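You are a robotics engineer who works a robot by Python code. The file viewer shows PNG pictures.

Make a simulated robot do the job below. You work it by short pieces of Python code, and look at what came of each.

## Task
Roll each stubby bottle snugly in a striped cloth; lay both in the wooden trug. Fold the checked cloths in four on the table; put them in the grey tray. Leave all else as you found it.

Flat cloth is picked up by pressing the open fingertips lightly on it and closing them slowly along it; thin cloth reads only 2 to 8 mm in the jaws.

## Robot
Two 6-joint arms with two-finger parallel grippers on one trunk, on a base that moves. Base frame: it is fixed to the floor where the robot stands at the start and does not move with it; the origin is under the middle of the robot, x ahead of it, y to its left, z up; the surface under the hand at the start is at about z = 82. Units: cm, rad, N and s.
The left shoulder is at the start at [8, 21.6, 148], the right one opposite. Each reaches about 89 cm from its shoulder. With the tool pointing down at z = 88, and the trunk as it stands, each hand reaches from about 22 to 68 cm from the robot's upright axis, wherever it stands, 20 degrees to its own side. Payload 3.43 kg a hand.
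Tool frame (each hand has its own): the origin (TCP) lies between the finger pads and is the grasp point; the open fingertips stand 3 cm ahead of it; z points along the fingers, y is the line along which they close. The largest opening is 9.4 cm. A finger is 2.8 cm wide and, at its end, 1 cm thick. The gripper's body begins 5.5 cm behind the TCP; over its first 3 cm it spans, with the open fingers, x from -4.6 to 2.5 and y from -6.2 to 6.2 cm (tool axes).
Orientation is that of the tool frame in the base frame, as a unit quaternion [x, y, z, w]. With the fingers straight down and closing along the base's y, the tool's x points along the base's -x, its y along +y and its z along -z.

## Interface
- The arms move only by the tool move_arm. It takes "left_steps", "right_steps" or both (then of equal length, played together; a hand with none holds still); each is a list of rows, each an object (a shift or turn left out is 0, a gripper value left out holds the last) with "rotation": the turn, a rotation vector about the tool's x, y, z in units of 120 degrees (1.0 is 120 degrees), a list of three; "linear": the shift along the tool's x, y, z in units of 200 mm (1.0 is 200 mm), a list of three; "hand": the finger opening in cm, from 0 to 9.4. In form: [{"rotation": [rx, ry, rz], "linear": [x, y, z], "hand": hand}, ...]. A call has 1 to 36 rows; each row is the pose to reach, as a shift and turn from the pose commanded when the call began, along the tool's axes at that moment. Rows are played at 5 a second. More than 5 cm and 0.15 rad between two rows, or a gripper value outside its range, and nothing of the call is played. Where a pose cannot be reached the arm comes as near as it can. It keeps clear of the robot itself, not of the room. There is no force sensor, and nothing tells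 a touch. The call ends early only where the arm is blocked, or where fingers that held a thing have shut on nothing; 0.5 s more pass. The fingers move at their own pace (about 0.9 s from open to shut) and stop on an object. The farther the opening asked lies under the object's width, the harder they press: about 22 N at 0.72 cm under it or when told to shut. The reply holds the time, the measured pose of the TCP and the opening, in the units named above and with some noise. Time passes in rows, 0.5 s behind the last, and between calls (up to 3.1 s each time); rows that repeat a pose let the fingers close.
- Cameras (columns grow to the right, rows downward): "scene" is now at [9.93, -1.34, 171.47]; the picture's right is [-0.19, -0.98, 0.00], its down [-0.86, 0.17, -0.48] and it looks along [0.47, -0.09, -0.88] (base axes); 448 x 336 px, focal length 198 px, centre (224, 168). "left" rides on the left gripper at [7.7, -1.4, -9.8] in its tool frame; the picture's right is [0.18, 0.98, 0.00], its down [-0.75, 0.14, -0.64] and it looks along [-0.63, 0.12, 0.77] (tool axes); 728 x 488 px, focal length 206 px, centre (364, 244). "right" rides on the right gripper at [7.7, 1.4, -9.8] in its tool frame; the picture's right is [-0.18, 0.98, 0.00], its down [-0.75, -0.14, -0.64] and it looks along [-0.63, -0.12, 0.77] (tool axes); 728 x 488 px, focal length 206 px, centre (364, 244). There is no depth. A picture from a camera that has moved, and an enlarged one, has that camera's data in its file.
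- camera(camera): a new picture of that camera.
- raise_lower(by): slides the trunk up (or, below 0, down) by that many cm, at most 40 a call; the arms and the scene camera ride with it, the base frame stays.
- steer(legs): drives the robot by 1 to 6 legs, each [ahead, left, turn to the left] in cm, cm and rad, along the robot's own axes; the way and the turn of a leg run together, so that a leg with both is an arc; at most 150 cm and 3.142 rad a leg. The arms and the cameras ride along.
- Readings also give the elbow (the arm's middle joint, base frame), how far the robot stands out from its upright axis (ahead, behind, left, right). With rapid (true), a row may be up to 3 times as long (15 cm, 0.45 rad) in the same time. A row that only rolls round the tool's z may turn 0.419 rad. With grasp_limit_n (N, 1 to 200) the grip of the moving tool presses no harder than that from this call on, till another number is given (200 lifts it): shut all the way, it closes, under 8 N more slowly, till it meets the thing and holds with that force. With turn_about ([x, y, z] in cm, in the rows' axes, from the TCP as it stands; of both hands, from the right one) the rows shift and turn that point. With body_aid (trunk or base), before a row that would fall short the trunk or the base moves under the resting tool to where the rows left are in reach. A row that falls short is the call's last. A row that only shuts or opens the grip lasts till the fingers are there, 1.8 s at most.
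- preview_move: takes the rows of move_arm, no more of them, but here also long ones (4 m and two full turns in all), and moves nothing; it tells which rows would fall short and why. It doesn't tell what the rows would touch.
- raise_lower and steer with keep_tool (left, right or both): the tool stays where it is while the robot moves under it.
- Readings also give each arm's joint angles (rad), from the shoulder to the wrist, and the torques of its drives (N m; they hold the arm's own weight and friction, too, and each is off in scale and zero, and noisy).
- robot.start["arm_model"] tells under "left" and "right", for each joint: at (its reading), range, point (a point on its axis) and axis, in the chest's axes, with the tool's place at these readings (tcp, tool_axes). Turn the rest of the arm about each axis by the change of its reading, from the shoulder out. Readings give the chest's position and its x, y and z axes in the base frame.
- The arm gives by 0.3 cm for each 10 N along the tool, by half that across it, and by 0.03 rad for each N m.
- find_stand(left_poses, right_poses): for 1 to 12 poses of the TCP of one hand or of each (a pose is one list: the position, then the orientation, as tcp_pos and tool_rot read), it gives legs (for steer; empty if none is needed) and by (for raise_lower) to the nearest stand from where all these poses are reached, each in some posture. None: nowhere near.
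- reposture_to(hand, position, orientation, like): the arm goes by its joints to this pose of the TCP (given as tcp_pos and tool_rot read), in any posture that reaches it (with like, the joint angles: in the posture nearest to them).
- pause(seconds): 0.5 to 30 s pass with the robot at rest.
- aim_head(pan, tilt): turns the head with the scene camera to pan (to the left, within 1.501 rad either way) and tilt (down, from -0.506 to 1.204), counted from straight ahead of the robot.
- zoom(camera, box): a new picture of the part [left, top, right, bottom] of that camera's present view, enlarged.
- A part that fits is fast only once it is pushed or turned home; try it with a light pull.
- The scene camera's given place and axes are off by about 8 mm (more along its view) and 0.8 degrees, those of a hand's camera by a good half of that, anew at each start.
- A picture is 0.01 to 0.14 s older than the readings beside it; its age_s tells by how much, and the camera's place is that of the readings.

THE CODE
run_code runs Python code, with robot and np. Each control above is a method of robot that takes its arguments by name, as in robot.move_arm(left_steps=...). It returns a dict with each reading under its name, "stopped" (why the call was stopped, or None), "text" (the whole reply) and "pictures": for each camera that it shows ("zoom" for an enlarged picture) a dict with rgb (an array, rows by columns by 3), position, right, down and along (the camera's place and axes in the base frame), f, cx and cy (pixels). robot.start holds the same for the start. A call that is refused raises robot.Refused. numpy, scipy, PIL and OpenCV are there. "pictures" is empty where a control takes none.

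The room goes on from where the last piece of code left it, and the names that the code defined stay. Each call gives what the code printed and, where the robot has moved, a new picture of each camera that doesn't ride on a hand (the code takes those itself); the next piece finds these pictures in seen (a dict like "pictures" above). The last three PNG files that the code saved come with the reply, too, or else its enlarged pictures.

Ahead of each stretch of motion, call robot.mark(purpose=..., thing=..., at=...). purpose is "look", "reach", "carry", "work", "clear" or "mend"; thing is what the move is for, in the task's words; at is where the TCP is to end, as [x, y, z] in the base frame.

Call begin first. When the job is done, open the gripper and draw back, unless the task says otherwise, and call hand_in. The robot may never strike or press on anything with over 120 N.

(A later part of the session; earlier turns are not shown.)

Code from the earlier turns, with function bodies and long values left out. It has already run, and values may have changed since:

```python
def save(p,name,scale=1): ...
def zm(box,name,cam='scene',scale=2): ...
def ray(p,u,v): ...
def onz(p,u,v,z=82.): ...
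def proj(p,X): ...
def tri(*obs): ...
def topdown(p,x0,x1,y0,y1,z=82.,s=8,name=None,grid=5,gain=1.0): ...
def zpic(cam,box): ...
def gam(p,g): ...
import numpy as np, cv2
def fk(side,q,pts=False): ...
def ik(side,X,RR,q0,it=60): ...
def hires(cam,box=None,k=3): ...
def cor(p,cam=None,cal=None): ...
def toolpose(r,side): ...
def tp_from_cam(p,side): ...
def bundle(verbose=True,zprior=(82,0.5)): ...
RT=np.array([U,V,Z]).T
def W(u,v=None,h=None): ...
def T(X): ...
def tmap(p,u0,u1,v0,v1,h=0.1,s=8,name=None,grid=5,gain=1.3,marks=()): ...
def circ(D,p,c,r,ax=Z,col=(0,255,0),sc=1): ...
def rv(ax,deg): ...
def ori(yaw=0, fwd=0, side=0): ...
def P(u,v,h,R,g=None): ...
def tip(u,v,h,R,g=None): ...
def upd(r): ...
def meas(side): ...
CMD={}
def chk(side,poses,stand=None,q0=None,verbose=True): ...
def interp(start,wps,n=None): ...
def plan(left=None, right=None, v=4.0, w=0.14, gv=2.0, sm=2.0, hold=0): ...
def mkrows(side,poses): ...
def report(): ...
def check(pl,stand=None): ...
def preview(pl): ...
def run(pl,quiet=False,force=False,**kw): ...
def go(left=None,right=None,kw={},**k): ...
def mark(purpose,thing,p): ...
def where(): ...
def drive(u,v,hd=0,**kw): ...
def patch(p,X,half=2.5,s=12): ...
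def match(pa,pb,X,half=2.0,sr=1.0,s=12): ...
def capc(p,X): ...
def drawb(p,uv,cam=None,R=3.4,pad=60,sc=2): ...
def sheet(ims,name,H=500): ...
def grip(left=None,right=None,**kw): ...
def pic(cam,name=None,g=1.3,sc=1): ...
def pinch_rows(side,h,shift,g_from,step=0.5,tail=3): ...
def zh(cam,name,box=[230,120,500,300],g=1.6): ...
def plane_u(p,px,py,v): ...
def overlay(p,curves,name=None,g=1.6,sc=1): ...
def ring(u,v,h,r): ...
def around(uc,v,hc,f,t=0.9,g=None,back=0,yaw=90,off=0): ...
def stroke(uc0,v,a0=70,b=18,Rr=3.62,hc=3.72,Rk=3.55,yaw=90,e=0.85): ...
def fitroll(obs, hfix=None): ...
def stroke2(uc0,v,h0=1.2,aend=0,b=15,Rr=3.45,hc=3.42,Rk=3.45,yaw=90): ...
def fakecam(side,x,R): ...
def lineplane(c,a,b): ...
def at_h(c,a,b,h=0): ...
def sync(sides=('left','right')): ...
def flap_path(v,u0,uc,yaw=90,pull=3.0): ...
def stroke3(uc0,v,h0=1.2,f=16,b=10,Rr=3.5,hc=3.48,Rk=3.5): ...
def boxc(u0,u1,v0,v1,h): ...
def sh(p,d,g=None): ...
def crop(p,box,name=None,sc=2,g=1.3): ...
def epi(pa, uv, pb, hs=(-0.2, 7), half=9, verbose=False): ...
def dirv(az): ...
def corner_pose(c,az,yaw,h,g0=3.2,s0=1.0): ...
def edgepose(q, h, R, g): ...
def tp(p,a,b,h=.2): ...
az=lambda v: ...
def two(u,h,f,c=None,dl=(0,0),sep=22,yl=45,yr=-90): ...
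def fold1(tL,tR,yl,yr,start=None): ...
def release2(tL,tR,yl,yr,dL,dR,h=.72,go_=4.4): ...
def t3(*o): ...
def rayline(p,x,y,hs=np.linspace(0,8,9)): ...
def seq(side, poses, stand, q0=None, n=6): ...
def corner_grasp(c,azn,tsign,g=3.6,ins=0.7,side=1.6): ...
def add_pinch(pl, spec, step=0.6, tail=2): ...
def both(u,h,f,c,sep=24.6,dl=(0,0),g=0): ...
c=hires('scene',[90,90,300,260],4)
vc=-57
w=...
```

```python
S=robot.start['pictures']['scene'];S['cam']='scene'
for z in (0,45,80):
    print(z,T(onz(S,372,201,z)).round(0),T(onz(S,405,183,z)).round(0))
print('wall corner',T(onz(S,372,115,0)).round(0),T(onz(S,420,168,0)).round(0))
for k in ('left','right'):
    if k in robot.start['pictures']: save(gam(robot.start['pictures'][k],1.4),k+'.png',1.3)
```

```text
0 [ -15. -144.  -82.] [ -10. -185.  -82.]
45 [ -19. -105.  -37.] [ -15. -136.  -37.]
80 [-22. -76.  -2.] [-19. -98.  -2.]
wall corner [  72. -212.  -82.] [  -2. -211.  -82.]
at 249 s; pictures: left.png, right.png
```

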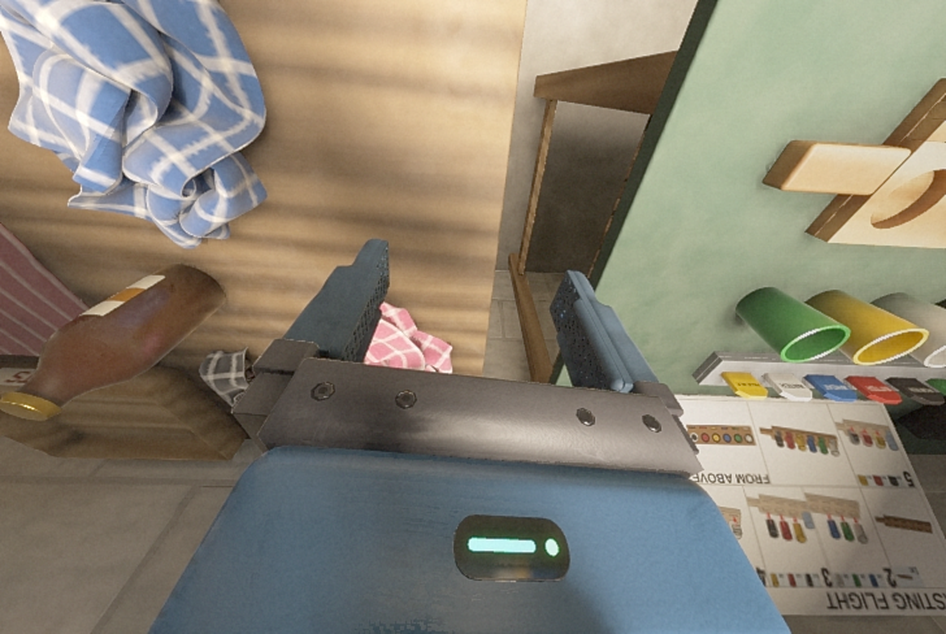

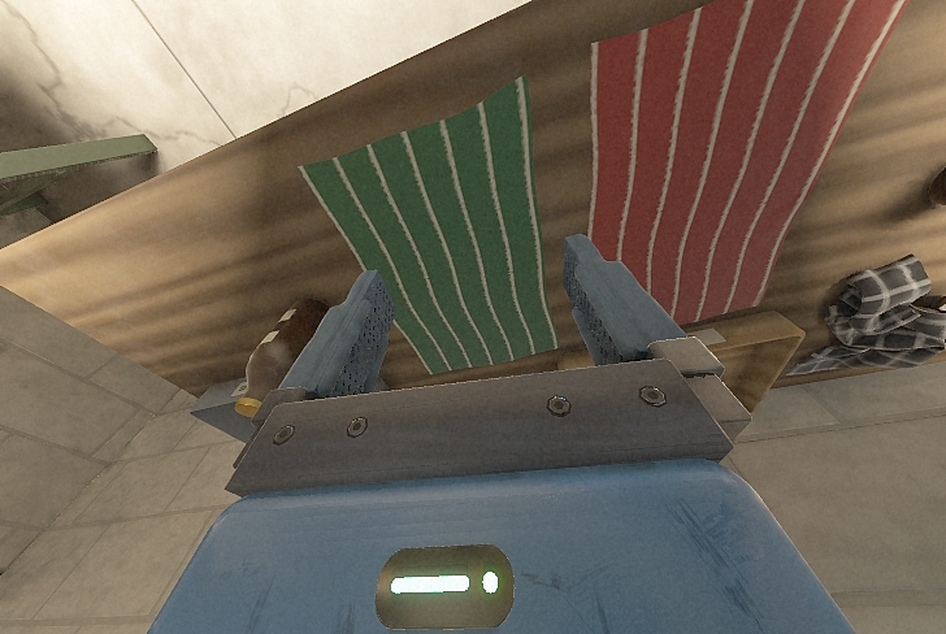

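```python
mark('carry','blue checked cloth',[-4,-42,41])
drive(-51,-55)
vc=where()[1];print(vc,CMD['left'][0],CMD['right'][0])
vc=(CMD['left'][0][1]+CMD['right'][0][1])/2
a=pic('left','a.png',1.7,1.3);b=pic('right','b.png',1.7,1.3)
c=hires('scene',[90,90,340,260],4);save(gam(c,1.7),'c.png',1.0)
```

```text
stopped None now [-50.43 -55.01 150.33   0.15] [50.0, 38.0, 34.0, 37.0]
-55.00662969603211 [ -3.56 -42.6   41.38] [ -3.53 -67.31  41.43]
at 253 s; pictures: scene, a.png, b.png, c.png
```

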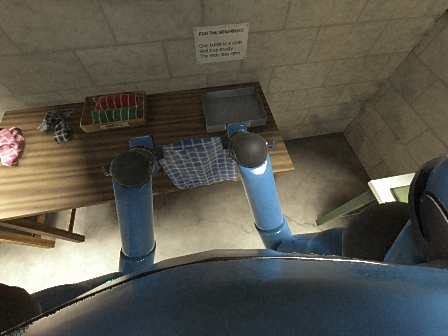

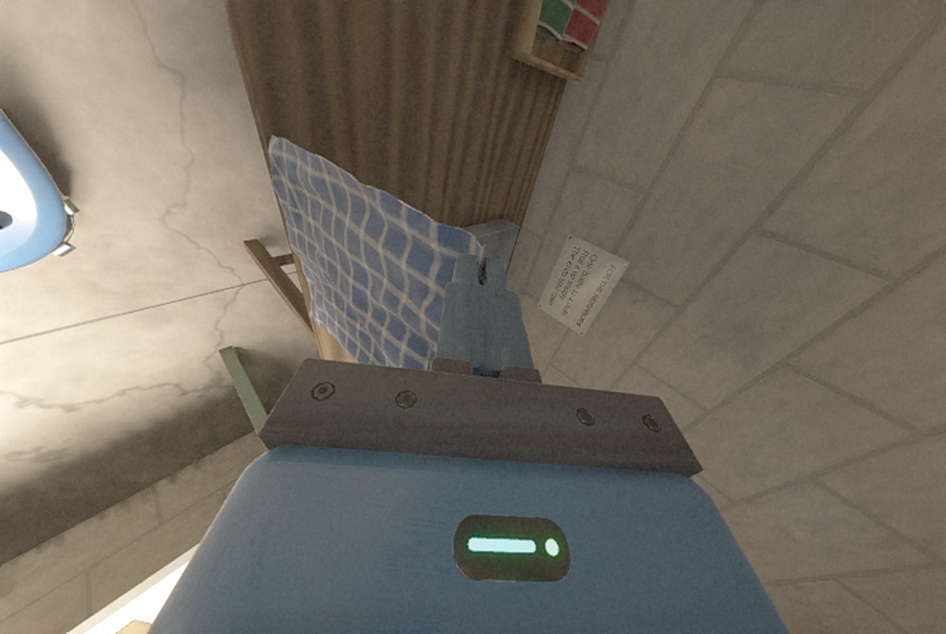

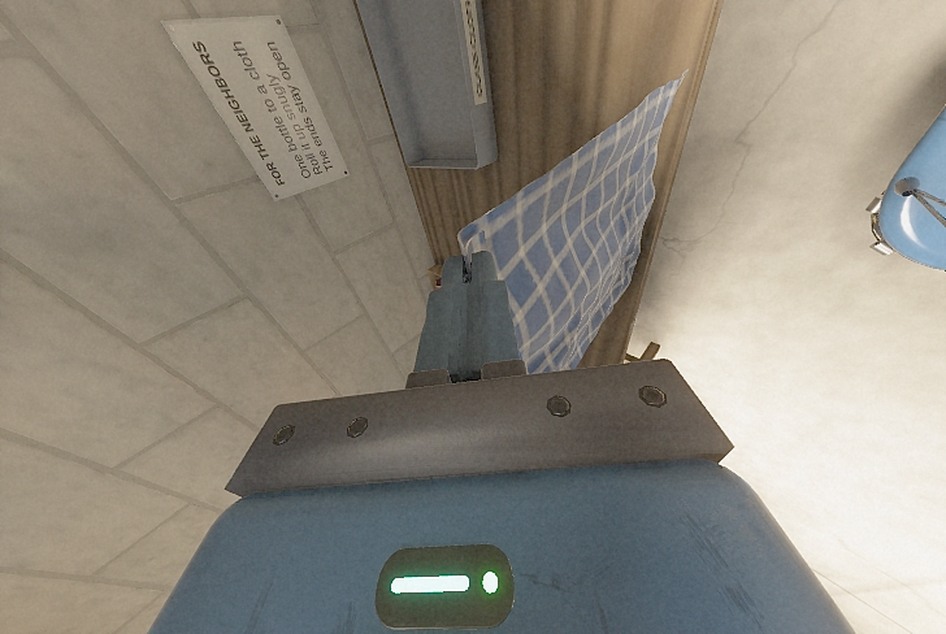

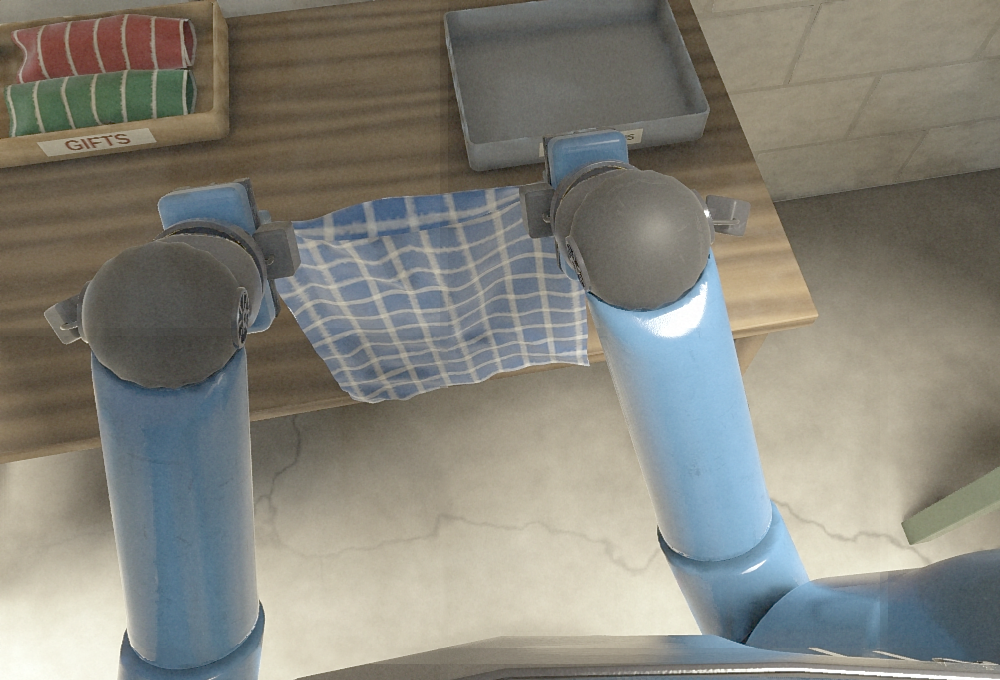

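```python
print(t3((b,686/1.3,70/1.3),(c,588,366)),t3((a,272/1.3,136/1.3),(c,355,400)),t3((a,272/1.3,136/1.3),(c,372,403)))
z=hires('scene',[165,160,245,200],6);save(gam(z,1.7),'a.png',2)
z=hires('left',[190,85,290,185],6);save(gam(z,1.7),'b.png',1.3)
print('edge',[tp(c,*x,0).round(1) for x in((0,462),(250,420),(818,317))])
```

```text
(array([  0.8, -72.5,  -2. ]), [1.39, 1.39]) (array([  0.2, -43.9,  -0.2]), [0.79, 0.79]) (array([  2. , -45.1,  -6.2]), [0.7, 0.7])
edge [array([-0.9, -2.1,  0. ]), array([ -0.9, -30.9,   0. ]), array([   0.1, -104.2,   -0. ])]
at 256 s; pictures: a.png, b.png
```

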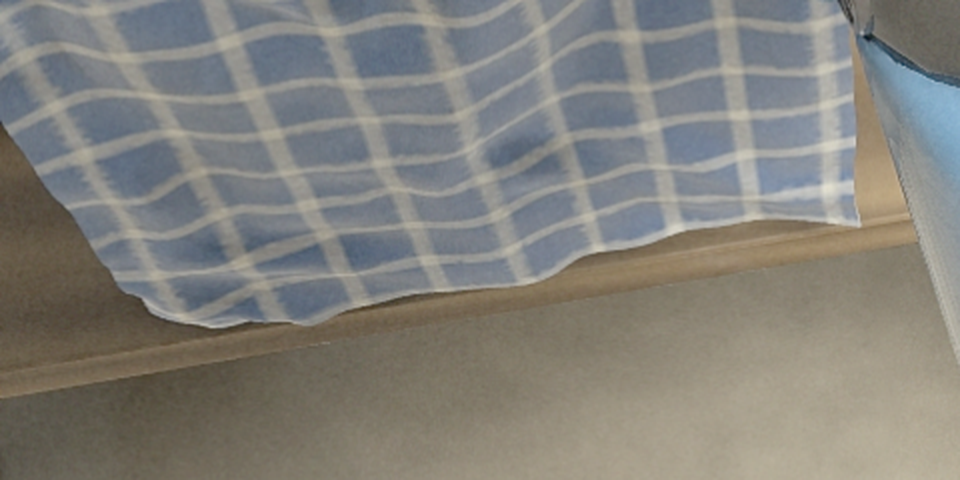

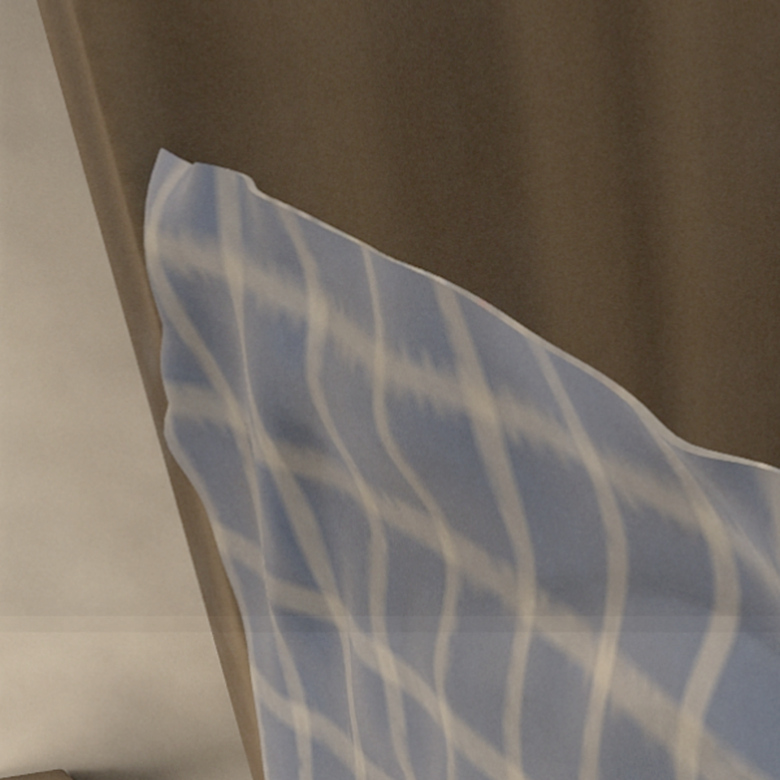

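```python
mark('work','blue checked cloth',[23,vc+12.3,16])
w=[both(-5.5,37.5,35,vc),both(-5.5,30,33,vc),both(-2,28,35,vc),both(7,26.5,40,vc),both(17,21,44,vc),both(25,14,45,vc)]
go(left=[x[0] for x in w],right=[x[1] for x in w],v=[1.6,3,3,3.2,3,2.5])
c=hires('scene',[130,120,290,220],6);save(gam(c,1.7),'c.png',1.2)
a=pic('left','a.png',1.7,1.3);b=pic('right','b.png',1.7,1.3)
```

```text
left 20 rows; max err 0.00 min margin 0.05 min elbow h 32 max dq 0.15 q end [-0.18  0.51  0.92 -0.21 -0.66 -1.28]
right 20 rows; max err 0.00 min margin 0.04 min elbow h 32 max dq 0.15 q end [-0.18  0.5   0.93 -0.21 -0.67 -1.28]
clock 260.8
left tcp [ 22.6  -42.77  16.22] d [-0.27 -0.12  0.1 ] drot [-0.1  0.1 -0.1] grip 0.27 tq [-2.35, 15.84, -0.37, 7.93, -0.21, 0.58, -0.03]
right tcp [ 22.61 -67.43  16.18] d [-0.27 -0.18  0.06] drot [ 0.  -0.2  0. ] grip 0.27 tq [-0.17, 21.68, 2.0, 7.54, -0.32, 0.42, -0.05]
at 262 s; pictures: scene, c.png, a.png, b.png
```

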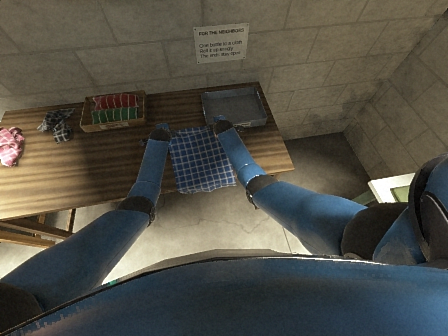

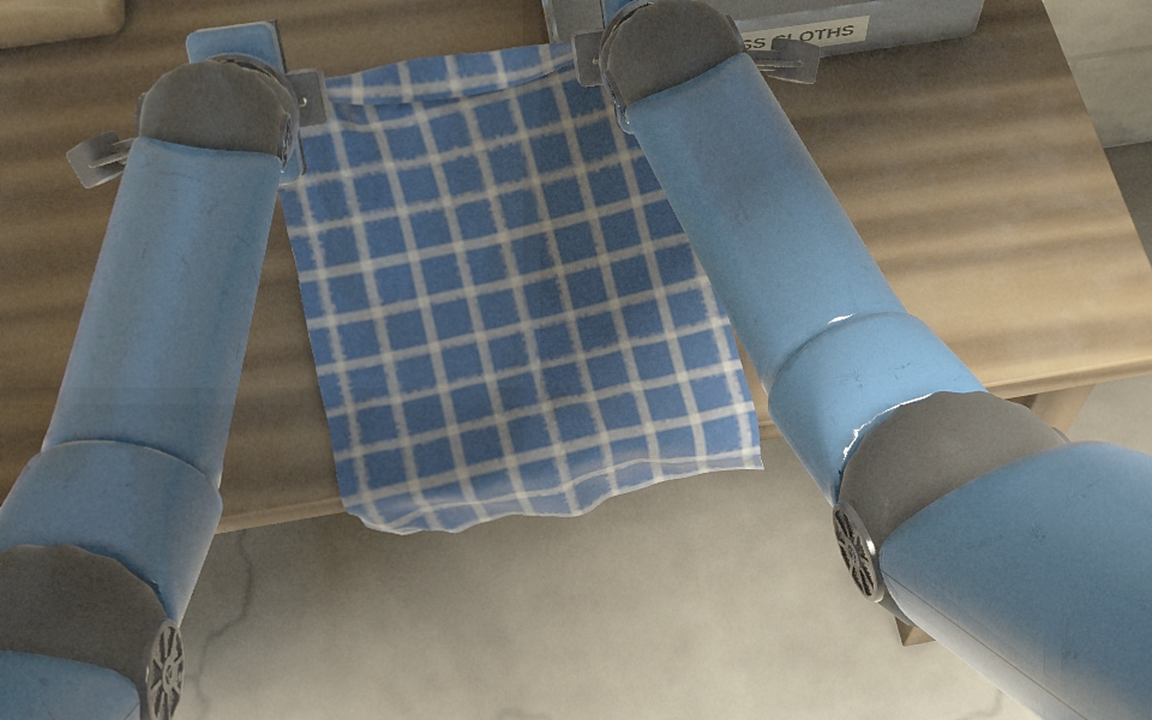

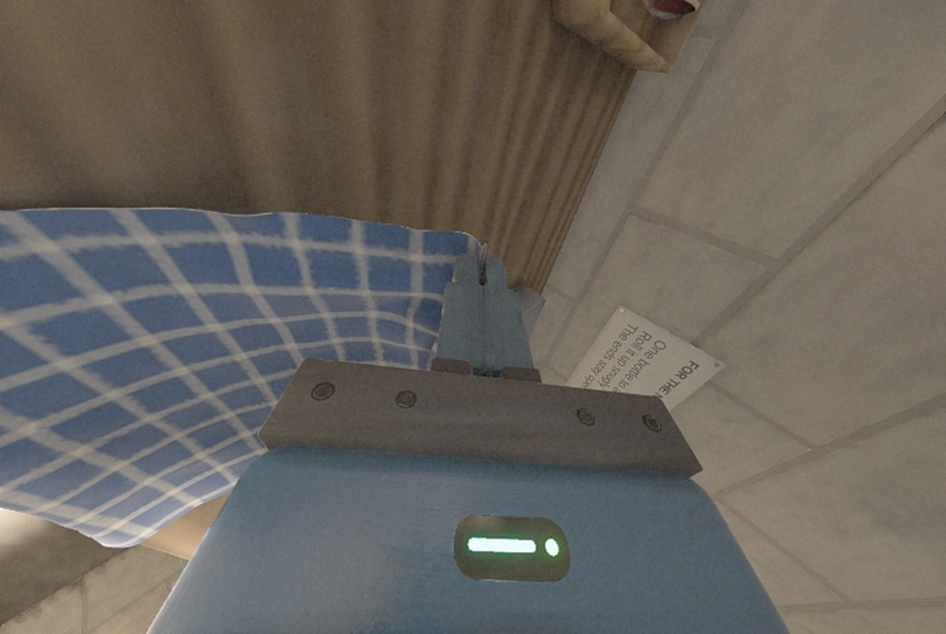

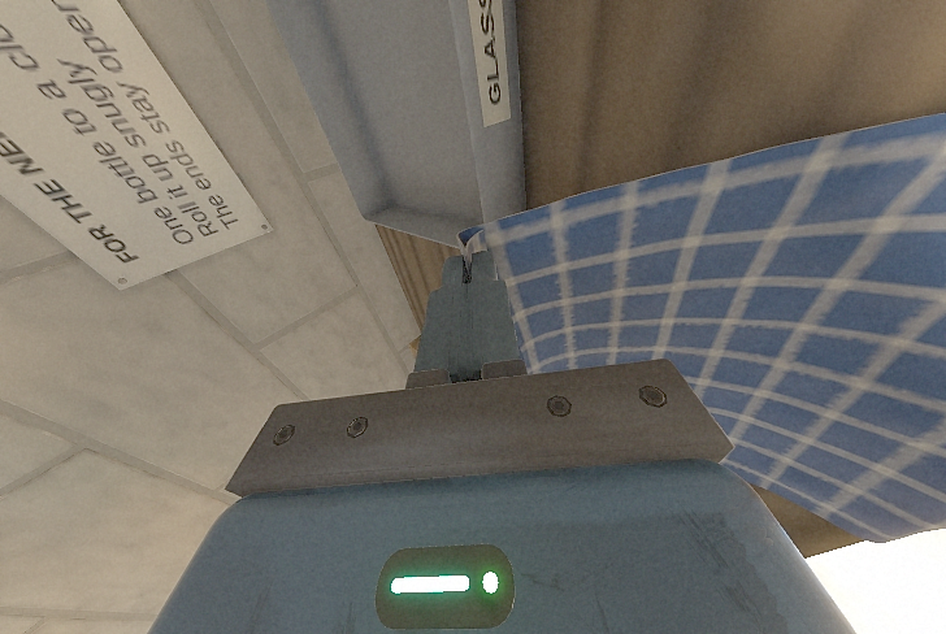

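```python
tmap(c,-10,22,-80,-32,0.1,22,'a.png',grid=2,gain=1.7)
A1=hires('left',[0,300,250,470],4);B1=hires('right',[520,300,728,470],4)
save(gam(A1,1.7),'b.png',1);save(gam(B1,1.7),'c.png',1)
```

```text
at 265 s; pictures: a.png, b.png, c.png
```

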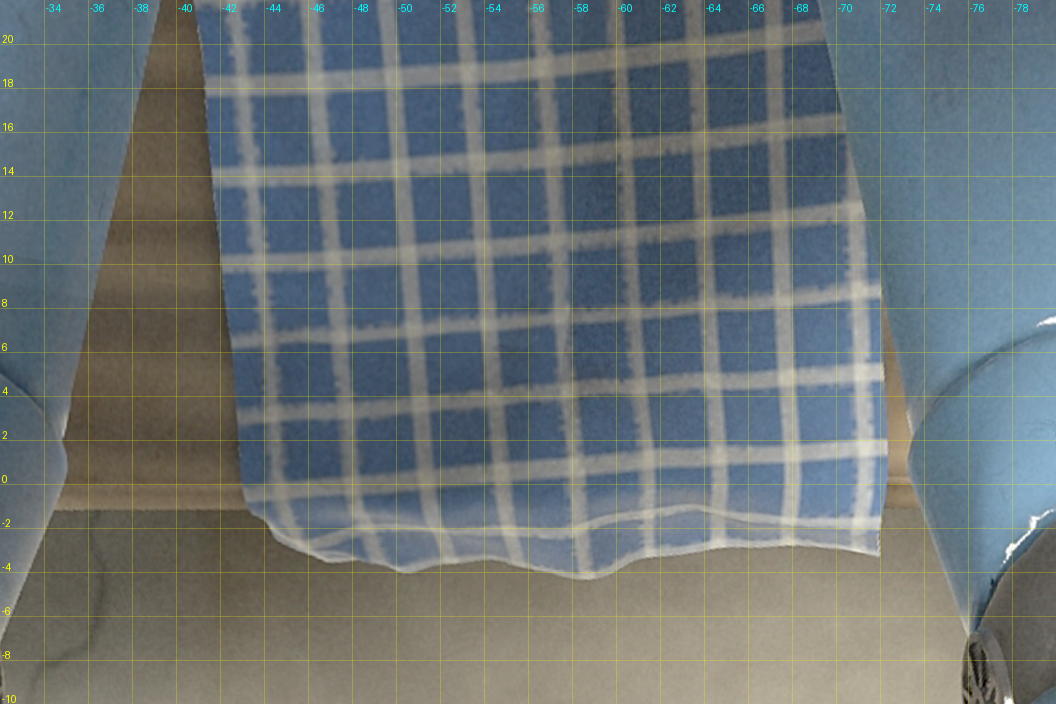

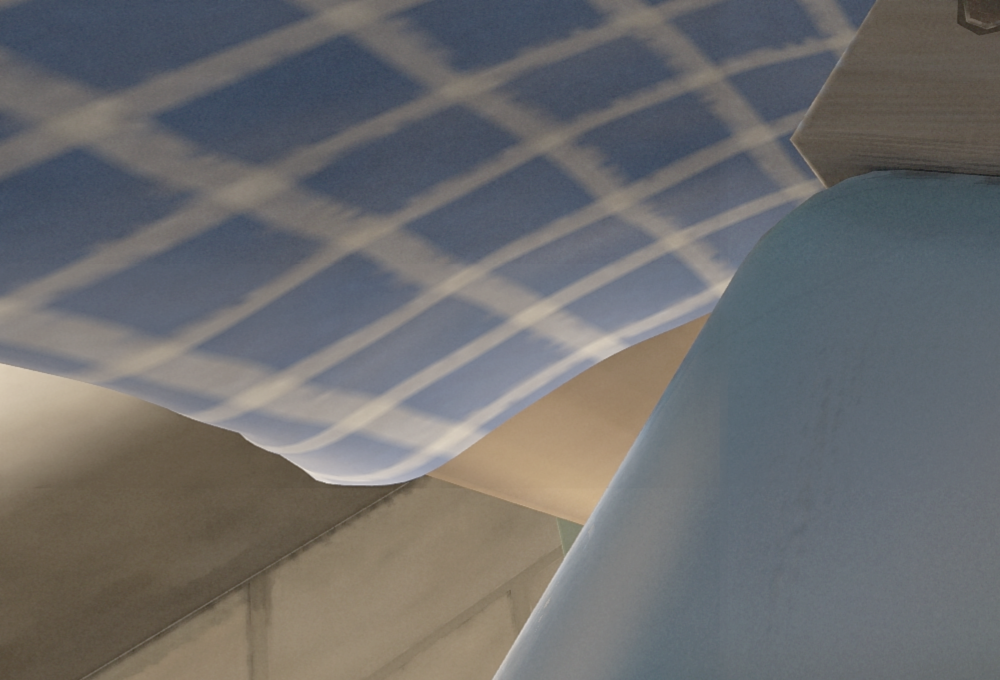

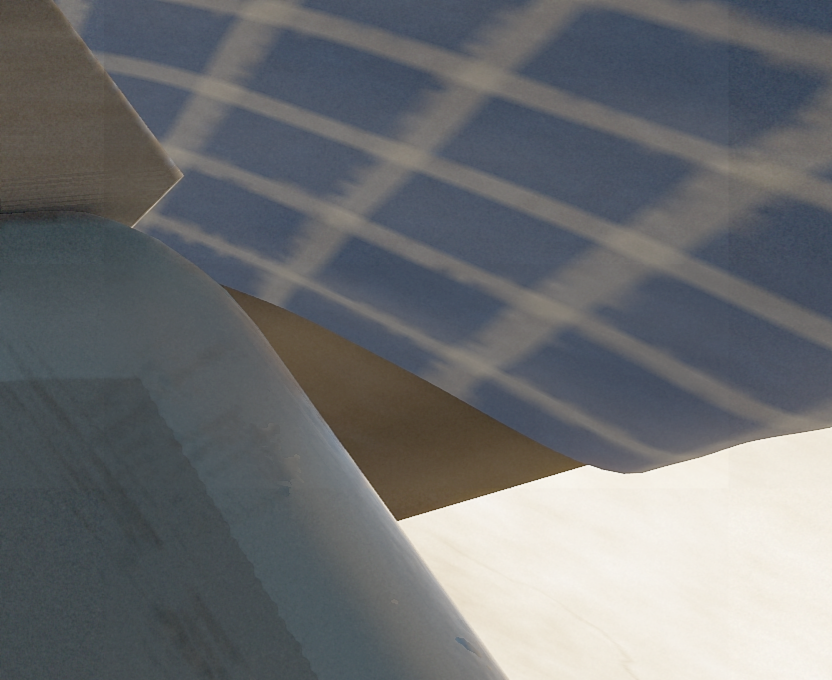

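```python
print([tp(A1,425,475,0),tp(A1,582,523,0),tp(B1,585,465,0),tp(B1,398,520,0)])
mark('work','blue checked cloth',[27.5,vc+11,14.5])
L,Rr=both(27.8,12.5,47,vc-1.6,dl=(2.2,0))
go(left=[L],right=[Rr],v=1.5)
c=hires('scene',[130,120,290,220],6);save(gam(c,1.7),'c.png',1.2)
tmap(c,-10,22,-80,-32,0.1,22,'a.png',grid=2,gain=1.7);
```

```text
[array([  0.26, -73.46,   0.  ]), array([  0.38, -82.93,   0.  ]), array([  0.15, -41.77,   0.  ]), array([  0.15, -33.71,   0.  ])]
left 6 rows; max err 1.38 min margin 0.26 min elbow h 39 max dq 0.25 q end [-0.19  0.79  0.35 -0.4  -0.34 -1.07]
right 6 rows; max err 0.01 min margin 0.56 min elbow h 39 max dq 0.08 q end [-0.14  0.65  0.59 -0.25 -0.44 -1.24]
Traceback (most recent call last):
  File "code105", line 4, in <module>
    go(left=[L],right=[Rr],v=1.5)
    ~~^^^^^^^^^^^^^^^^^^^^^^^^^^^
  File "code10", line 81, in go
    def go(left=None,right=None,kw={},**k): return run(plan(left,right,**k),**kw)
                                                   ~~~^^^^^^^^^^^^^^^^^^^^^^^^^^^
  File "code10", line 73, in run
    if not check(pl) and not force: raise RuntimeError('not reachable')
                                    ^^^^^^^^^^^^^^^^^^^^^^^^^^^^^^^^^^^
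RuntimeError: not reachable
at 265 s; pictures: none, as the robot has not moved
```

```python
L,Rr=both(25.8,15.6,50,vc-1.6,dl=(2.0,0.9))
go(left=[L],right=[Rr],v=1.5)
c=hires('scene',[130,120,290,220],6);save(gam(c,1.7),'c.png',1.2)
tmap(c,-10,22,-80,-32,0.1,22,'a.png',grid=2,gain=1.7);
```

```text
left 5 rows; max err 0.00 min margin 0.79 min elbow h 39 max dq 0.03 q end [-0.2   0.58  0.83 -0.29 -0.56 -1.2 ]
right 5 rows; max err 0.01 min margin 0.88 min elbow h 38 max dq 0.02 q end [-0.15  0.48  0.97 -0.21 -0.59 -1.29]
clock 269.8
left tcp [ 25.22 -44.36  18.54] d [-0.28 -0.11  0.11] drot [-0.2 -0.  -0.1] grip 0.27 tq [-1.57, 16.46, -0.64, 8.49, -0.16, 0.83, 0.01]
right tcp [ 23.26 -69.03  17.61] d [-0.24 -0.18  0.08] drot [-0.2 -0.1  0.1] grip 0.27 tq [0.12, 19.98, 1.94, 8.03, -0.23, 0.48, -0.08]
at 270 s; pictures: scene, c.png, a.png
```

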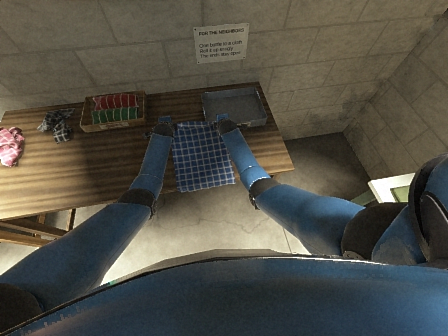

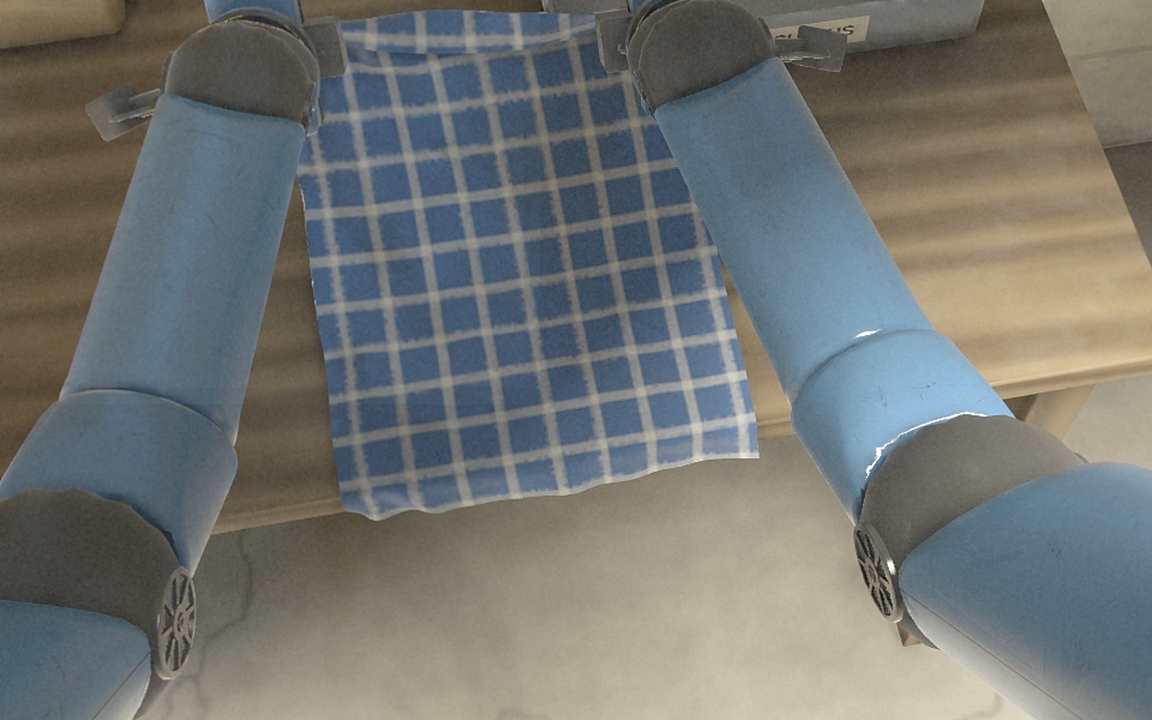

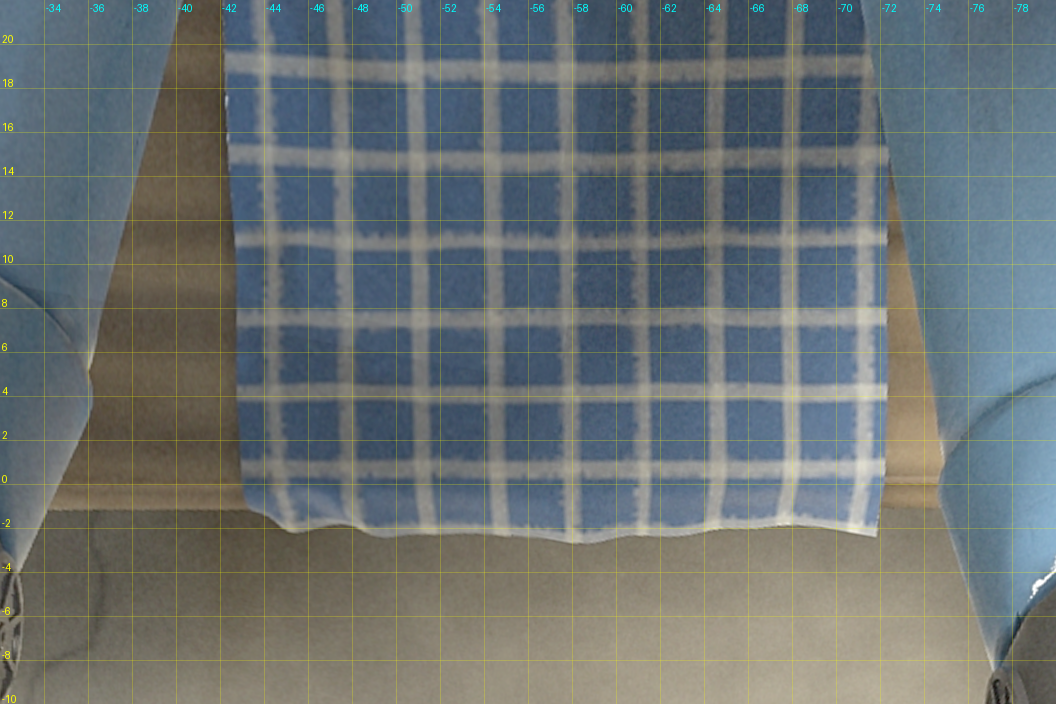

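```python
A1=hires('left',[230,140,430,300],5);B1=hires('right',[310,130,510,290],5)
save(gam(A1,1.7),'a.png',1);save(gam(B1,1.7),'b.png',1)
z=hires('scene',[165,112,225,140],6);save(gam(z,1.7),'c.png',3)
```

```text
at 275 s; pictures: a.png, b.png, c.png
```

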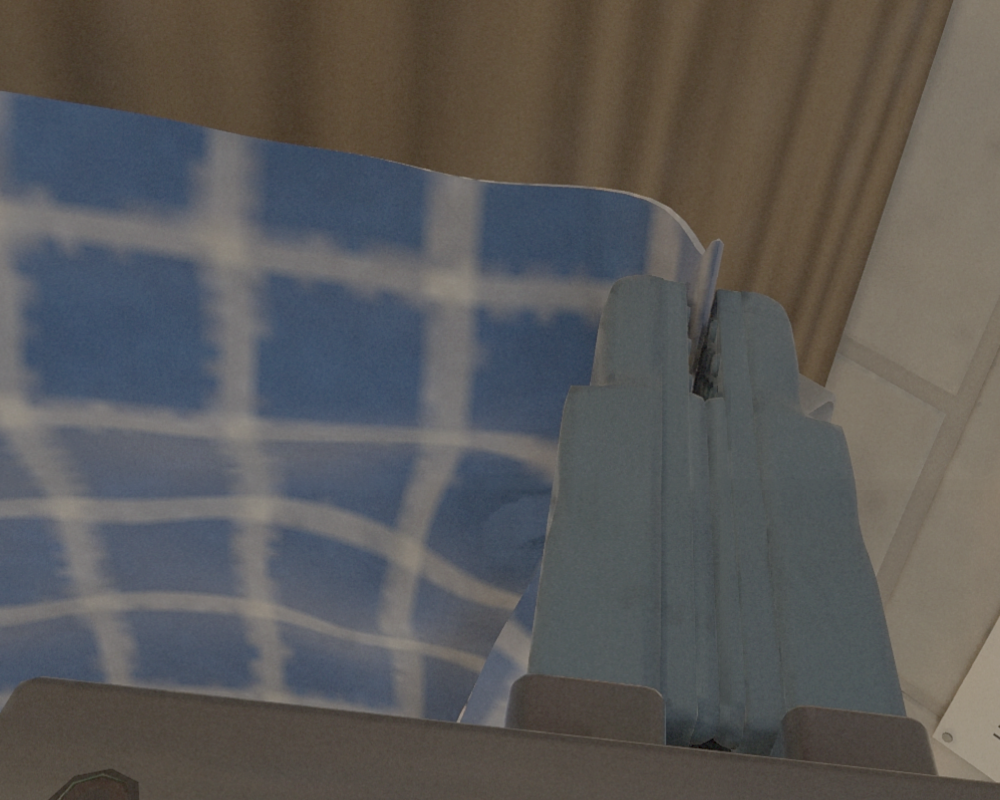

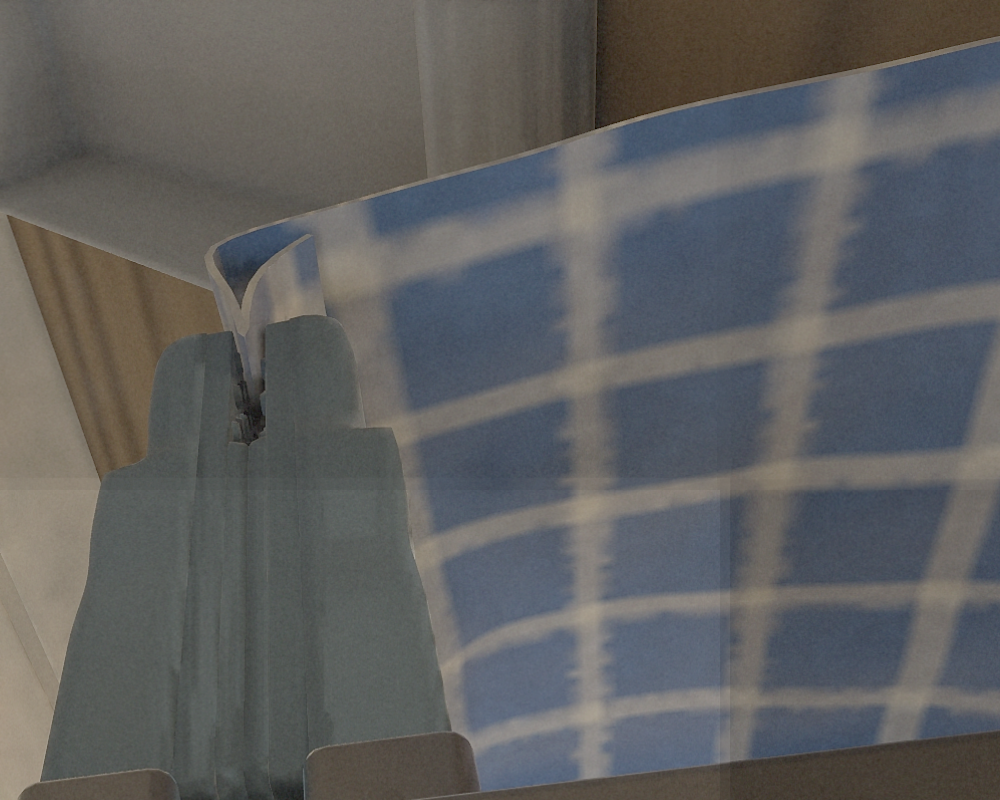

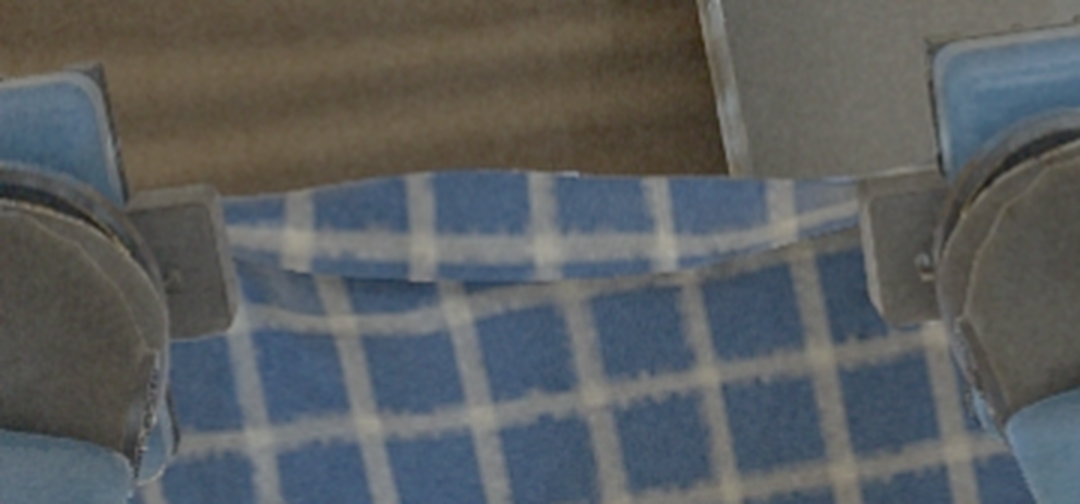

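```python
tL=(-1.0,-44.7);tR=(0.8,-70.2)
mark('work','blue checked cloth',[-1,-44.7,5.5])
L,Rr=fold1(tL,tR,-90,90)
L[0]=tip(23.0,L[0][0][1],13.2,ori(-90,34),0);Rr[0]=tip(22.3,Rr[0][0][1],12.6,ori(90,34),0)
go(left=L,right=Rr,v=[2.2,2.8,2.8,2.2,1.2])
c=hires('scene',[130,130,290,230],6);save(gam(c,1.7),'c.png',1.2)
A1=hires('left',[150,60,600,330],2);B1=hires('right',[130,60,580,330],2)
save(gam(A1,1.7),'a.png',1);save(gam(B1,1.7),'b.png',1)
```

```text
left 16 rows; max err 0.01 min margin 0.48 min elbow h 35 max dq 0.14 q end [-0.25  0.32  1.07  0.02 -1.47 -1.33]
right 16 rows; max err 0.01 min margin 0.49 min elbow h 36 max dq 0.13 q end [-0.14  0.35  1.03  0.01 -1.46 -1.43]
clock 278.3
left tcp [ -0.79 -44.88   5.62] d [-0.25 -0.18  0.03] drot [-0.1 -0.  -0.1] grip 0.27 tq [-2.31, 12.06, -0.65, 7.03, -0.2, -0.19, 0.1]
right tcp [  1.06 -70.34   5.6 ] d [-0.2  -0.14  0.01] drot [ 0.3 -0.1  0.2] grip 0.27 tq [0.38, 16.11, 1.95, 6.89, -0.31, -0.31, -0.05]
at 278 s; pictures: scene, c.png, a.png, b.png
```

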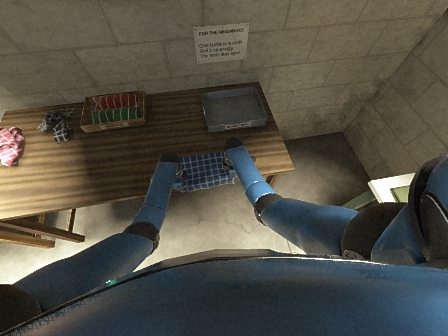

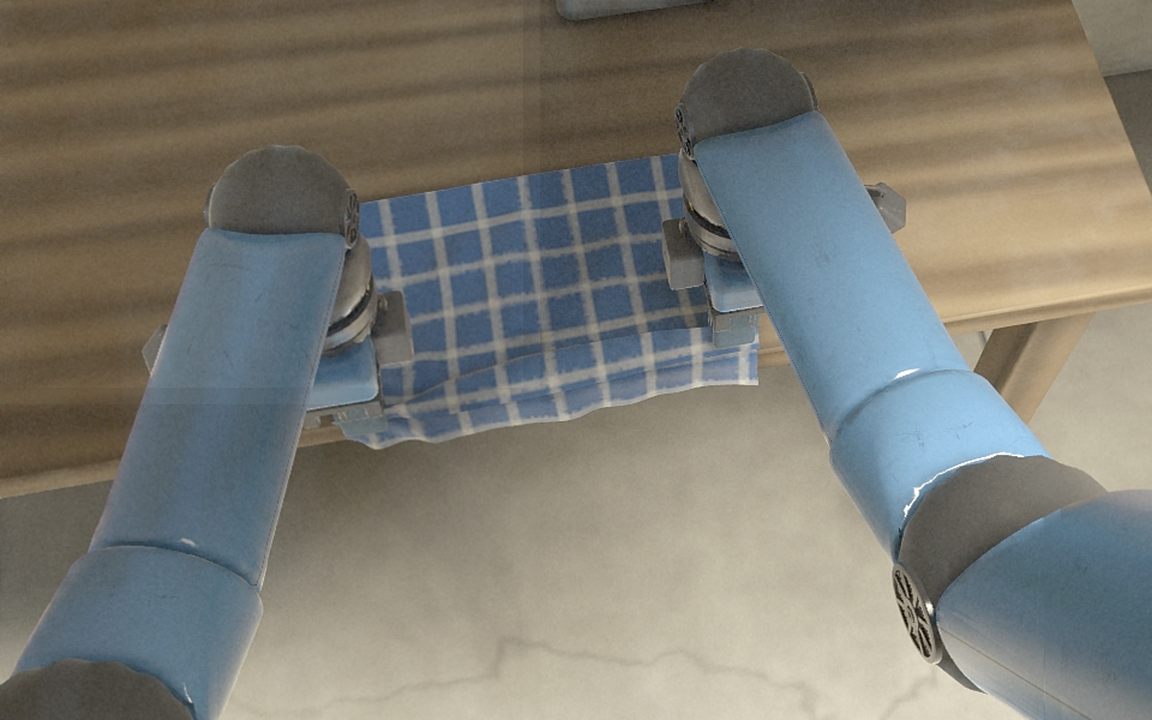

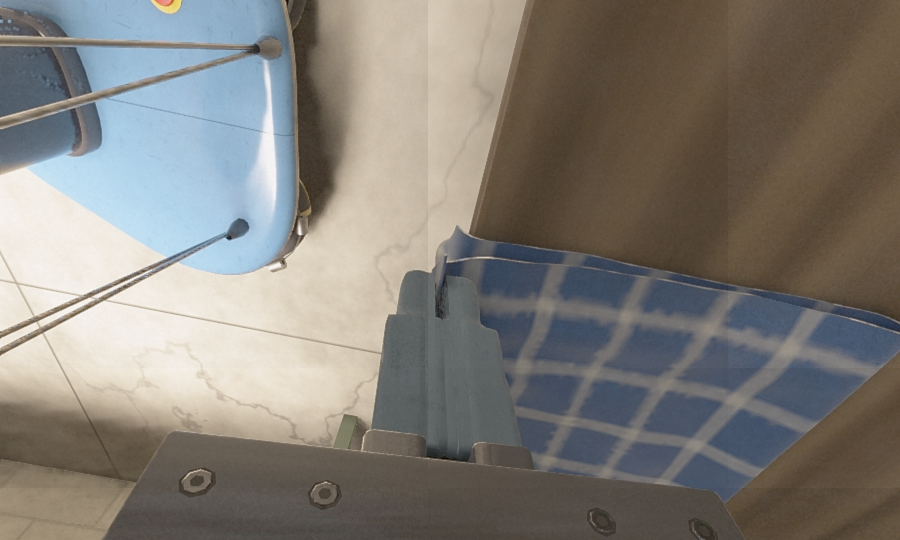

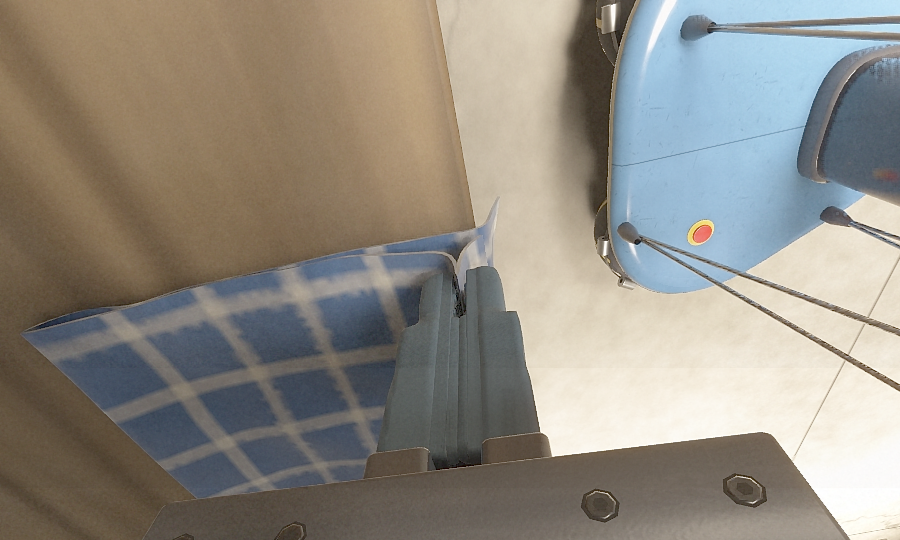

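```python
print('lowR corner',t3((B1,497,198),(c,758/1.2,384/1.2)))
print('spineR',tp(B1,24,332,.8))
A2=hires('left',[330,140,480,250],6);B2=hires('right',[280,130,430,240],6)
save(gam(A2,1.7),'a.png',1);save(gam(B2,1.7),'b.png',1)
z=hires('scene',[168,168,243,198],6);save(gam(z,1.7),'c.png',2.6)
```

```text
lowR corner (array([ -1.2, -72. ,  -2.1]), [0.12, 0.12])
spineR [ 17.11 -71.84   0.8 ]
at 278 s; pictures: a.png, b.png, c.png
```

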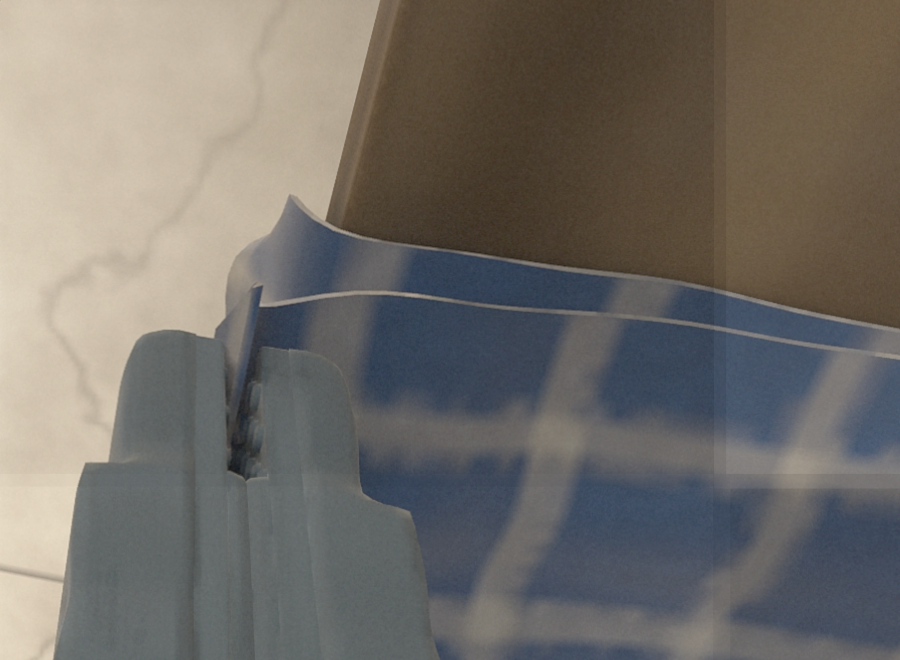

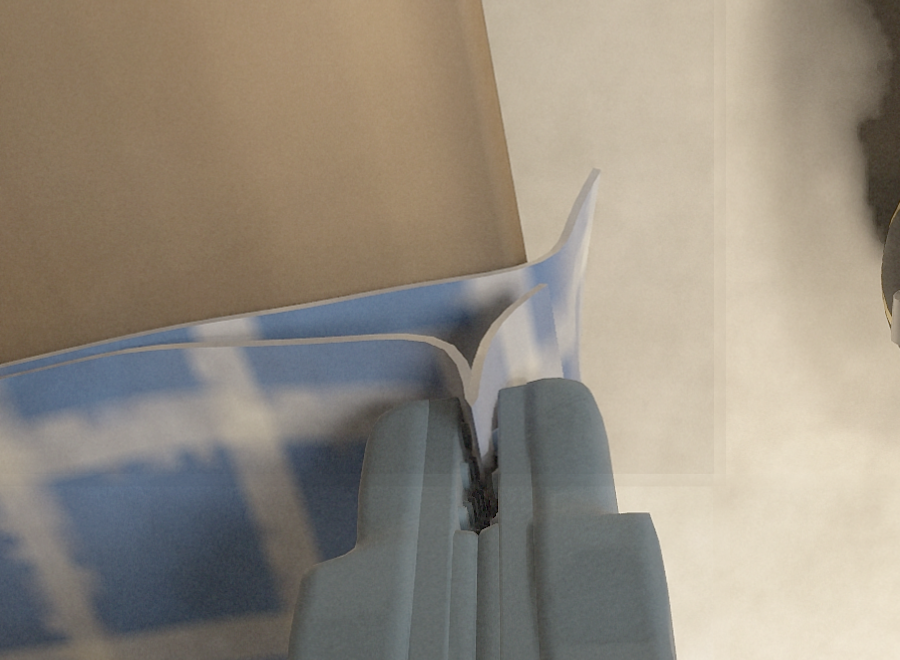

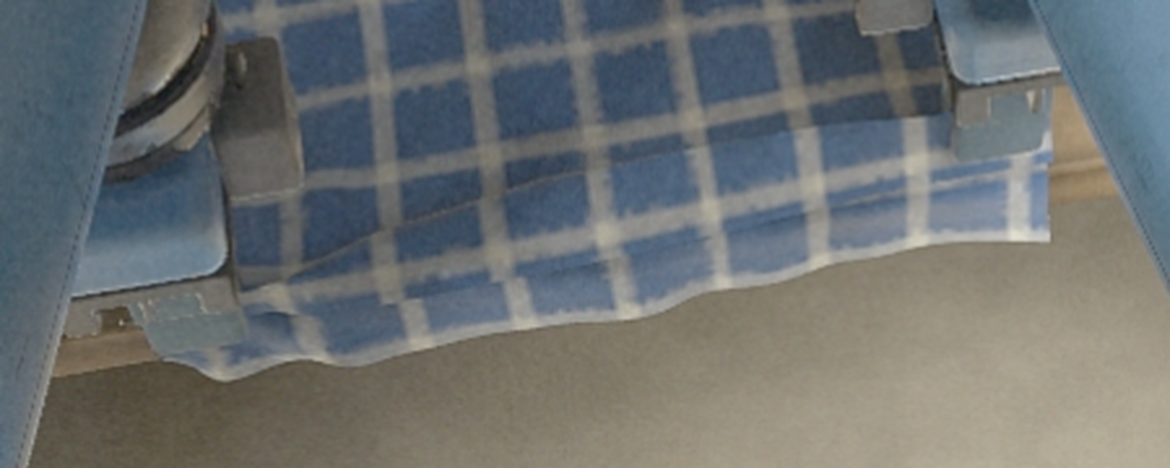

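```python
mark('work','blue checked cloth',[-0.3,-44.7,3.9])
L=[tip(-0.3,-44.6,0.95,ori(-90),0)];Rr=[tip(1.3,-70.3,0.85,ori(90),0)]
L+=[sh(L[0],[-1.9,0,0],3.8),sh(L[0],[-2.1,0.3,3.5],4.2),tip(-1,-44,9,ori(-70),4.6)]
Rr+=[sh(Rr[0],[-2.1,0,0],4.2),sh(Rr[0],[-2.4,-0.3,3.5],4.6),tip(-3,-69,8,ori(90,14),4.8)]
go(left=L,right=Rr,v=[1.2,1.0,2.2,3],gv=1.1,sm=1.3)
c=hires('scene',[130,130,290,230],6);save(gam(c,1.7),'c.png',1.2)
A1=hires('left',[150,60,600,330],2);B1=hires('right',[130,60,580,330],2)
save(gam(A1,1.7),'a.png',1);save(gam(B1,1.7),'b.png',1)
st=(-45,-55,141)
seq('left',[sh(CMD['left'],[5,0,-3]),tip(15.3,-57.5,5,ori(0)),tip(15.3,-57.5,.25,ori(0)),tip(15.3,-62,14,ori(0)),tip(15.3,-50,1.2,ori(0,0,-42))],st)
seq('right',[sh(CMD['right'],[0,0,-3]),tip(-4,-60,0,ori(90,65)),tip(0,-59.3,-1,ori(90,65)),tip(-1,-64,15,ori(90,65)),tip(-1,-50,1.5,ori(90,65))],st);
```

```text
left 11 rows; max err 0.01 min margin 0.37 min elbow h 34 max dq 0.12 q end [-0.25  0.21  1.43 -0.   -1.64 -0.98]
right 11 rows; max err 0.01 min margin 0.52 min elbow h 32 max dq 0.14 q end [-0.22 -0.02  1.66 -0.05 -1.4  -1.34]
clock 281.0
left tcp [ -1.21 -44.16  12.06] d [-0.21 -0.16  0.06] drot [ 0.1 -0.2 -0.2] grip 4.66 tq [-2.08, 10.85, -0.7, 6.87, 0.0, -0.13, -0.07]
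right tcp [ -3.96 -69.12  10.96] d [-0.23 -0.12  0.05] drot [-0.  -0.1  0.2] grip 4.73 tq [0.12, 9.67, 1.89, 7.07, -0.02, 0.0, -0.11]
   l [  4. -44.   9.] [-0.25  0.2   1.64  0.   -1.84 -0.97] err 0.01 mg 0.16 dq 0.20 elb [-27. -36.  25.]
   l [ 15.3 -57.5   8. ] [-0.43  0.7   0.82  0.   -1.52  0.43] err 0.01 mg 0.19 dq 0.24 elb [-13. -44.  34.]
   l [ 15.3 -57.5   3.2] [-0.43  0.78  0.51  0.   -1.29  0.43] err 0.00 mg 0.47 dq 0.07 elb [-11. -45.  36.]
   l [ 15.3 -62.   17. ] [-0.5   0.76  0.98  0.   -1.74  0.5 ] err 0.00 mg 0.26 dq 0.15 elb [-13. -47.  36.]
   l [ 15.3 -48.    3.4] [-0.02  0.57  0.72  0.75 -1.36 -0.18] err 0.01 mg 0.32 dq 0.21 elb [-14. -34.  31.]
   r [ -3.7 -69.    7.9] [-0.26 -0.16  2.   -0.06 -1.6  -1.32] err 0.01 mg 0.40 dq 0.33 elb [-39. -77.  23.]
   r [ -6.7 -60.    1.3] [-0.95 -0.34  1.57 -1.27 -0.88  0.09] err 0.01 mg 0.55 dq 0.34 elb [-42. -83.  24.]
   r [ -2.7 -59.3   0.3] [-0.83 -0.25  1.47 -1.3  -0.77  0.06] err 0.00 mg 0.83 dq 0.02 elb [-41. -80.  23.]
   r [ -3.7 -64.   16.3] [-0.71 -0.46  2.14 -0.87 -0.88 -0.58] err 0.00 mg 0.43 dq 0.13 elb [-47. -85.  25.]
   r [ -3.7 -50.    2.8] [-1.06 -0.09  1.41 -1.21 -1.01  0.03] err 0.00 mg 0.53 dq 0.15 elb [-37. -76.  23.]
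at 281 s; pictures: scene, c.png, a.png, b.png
```

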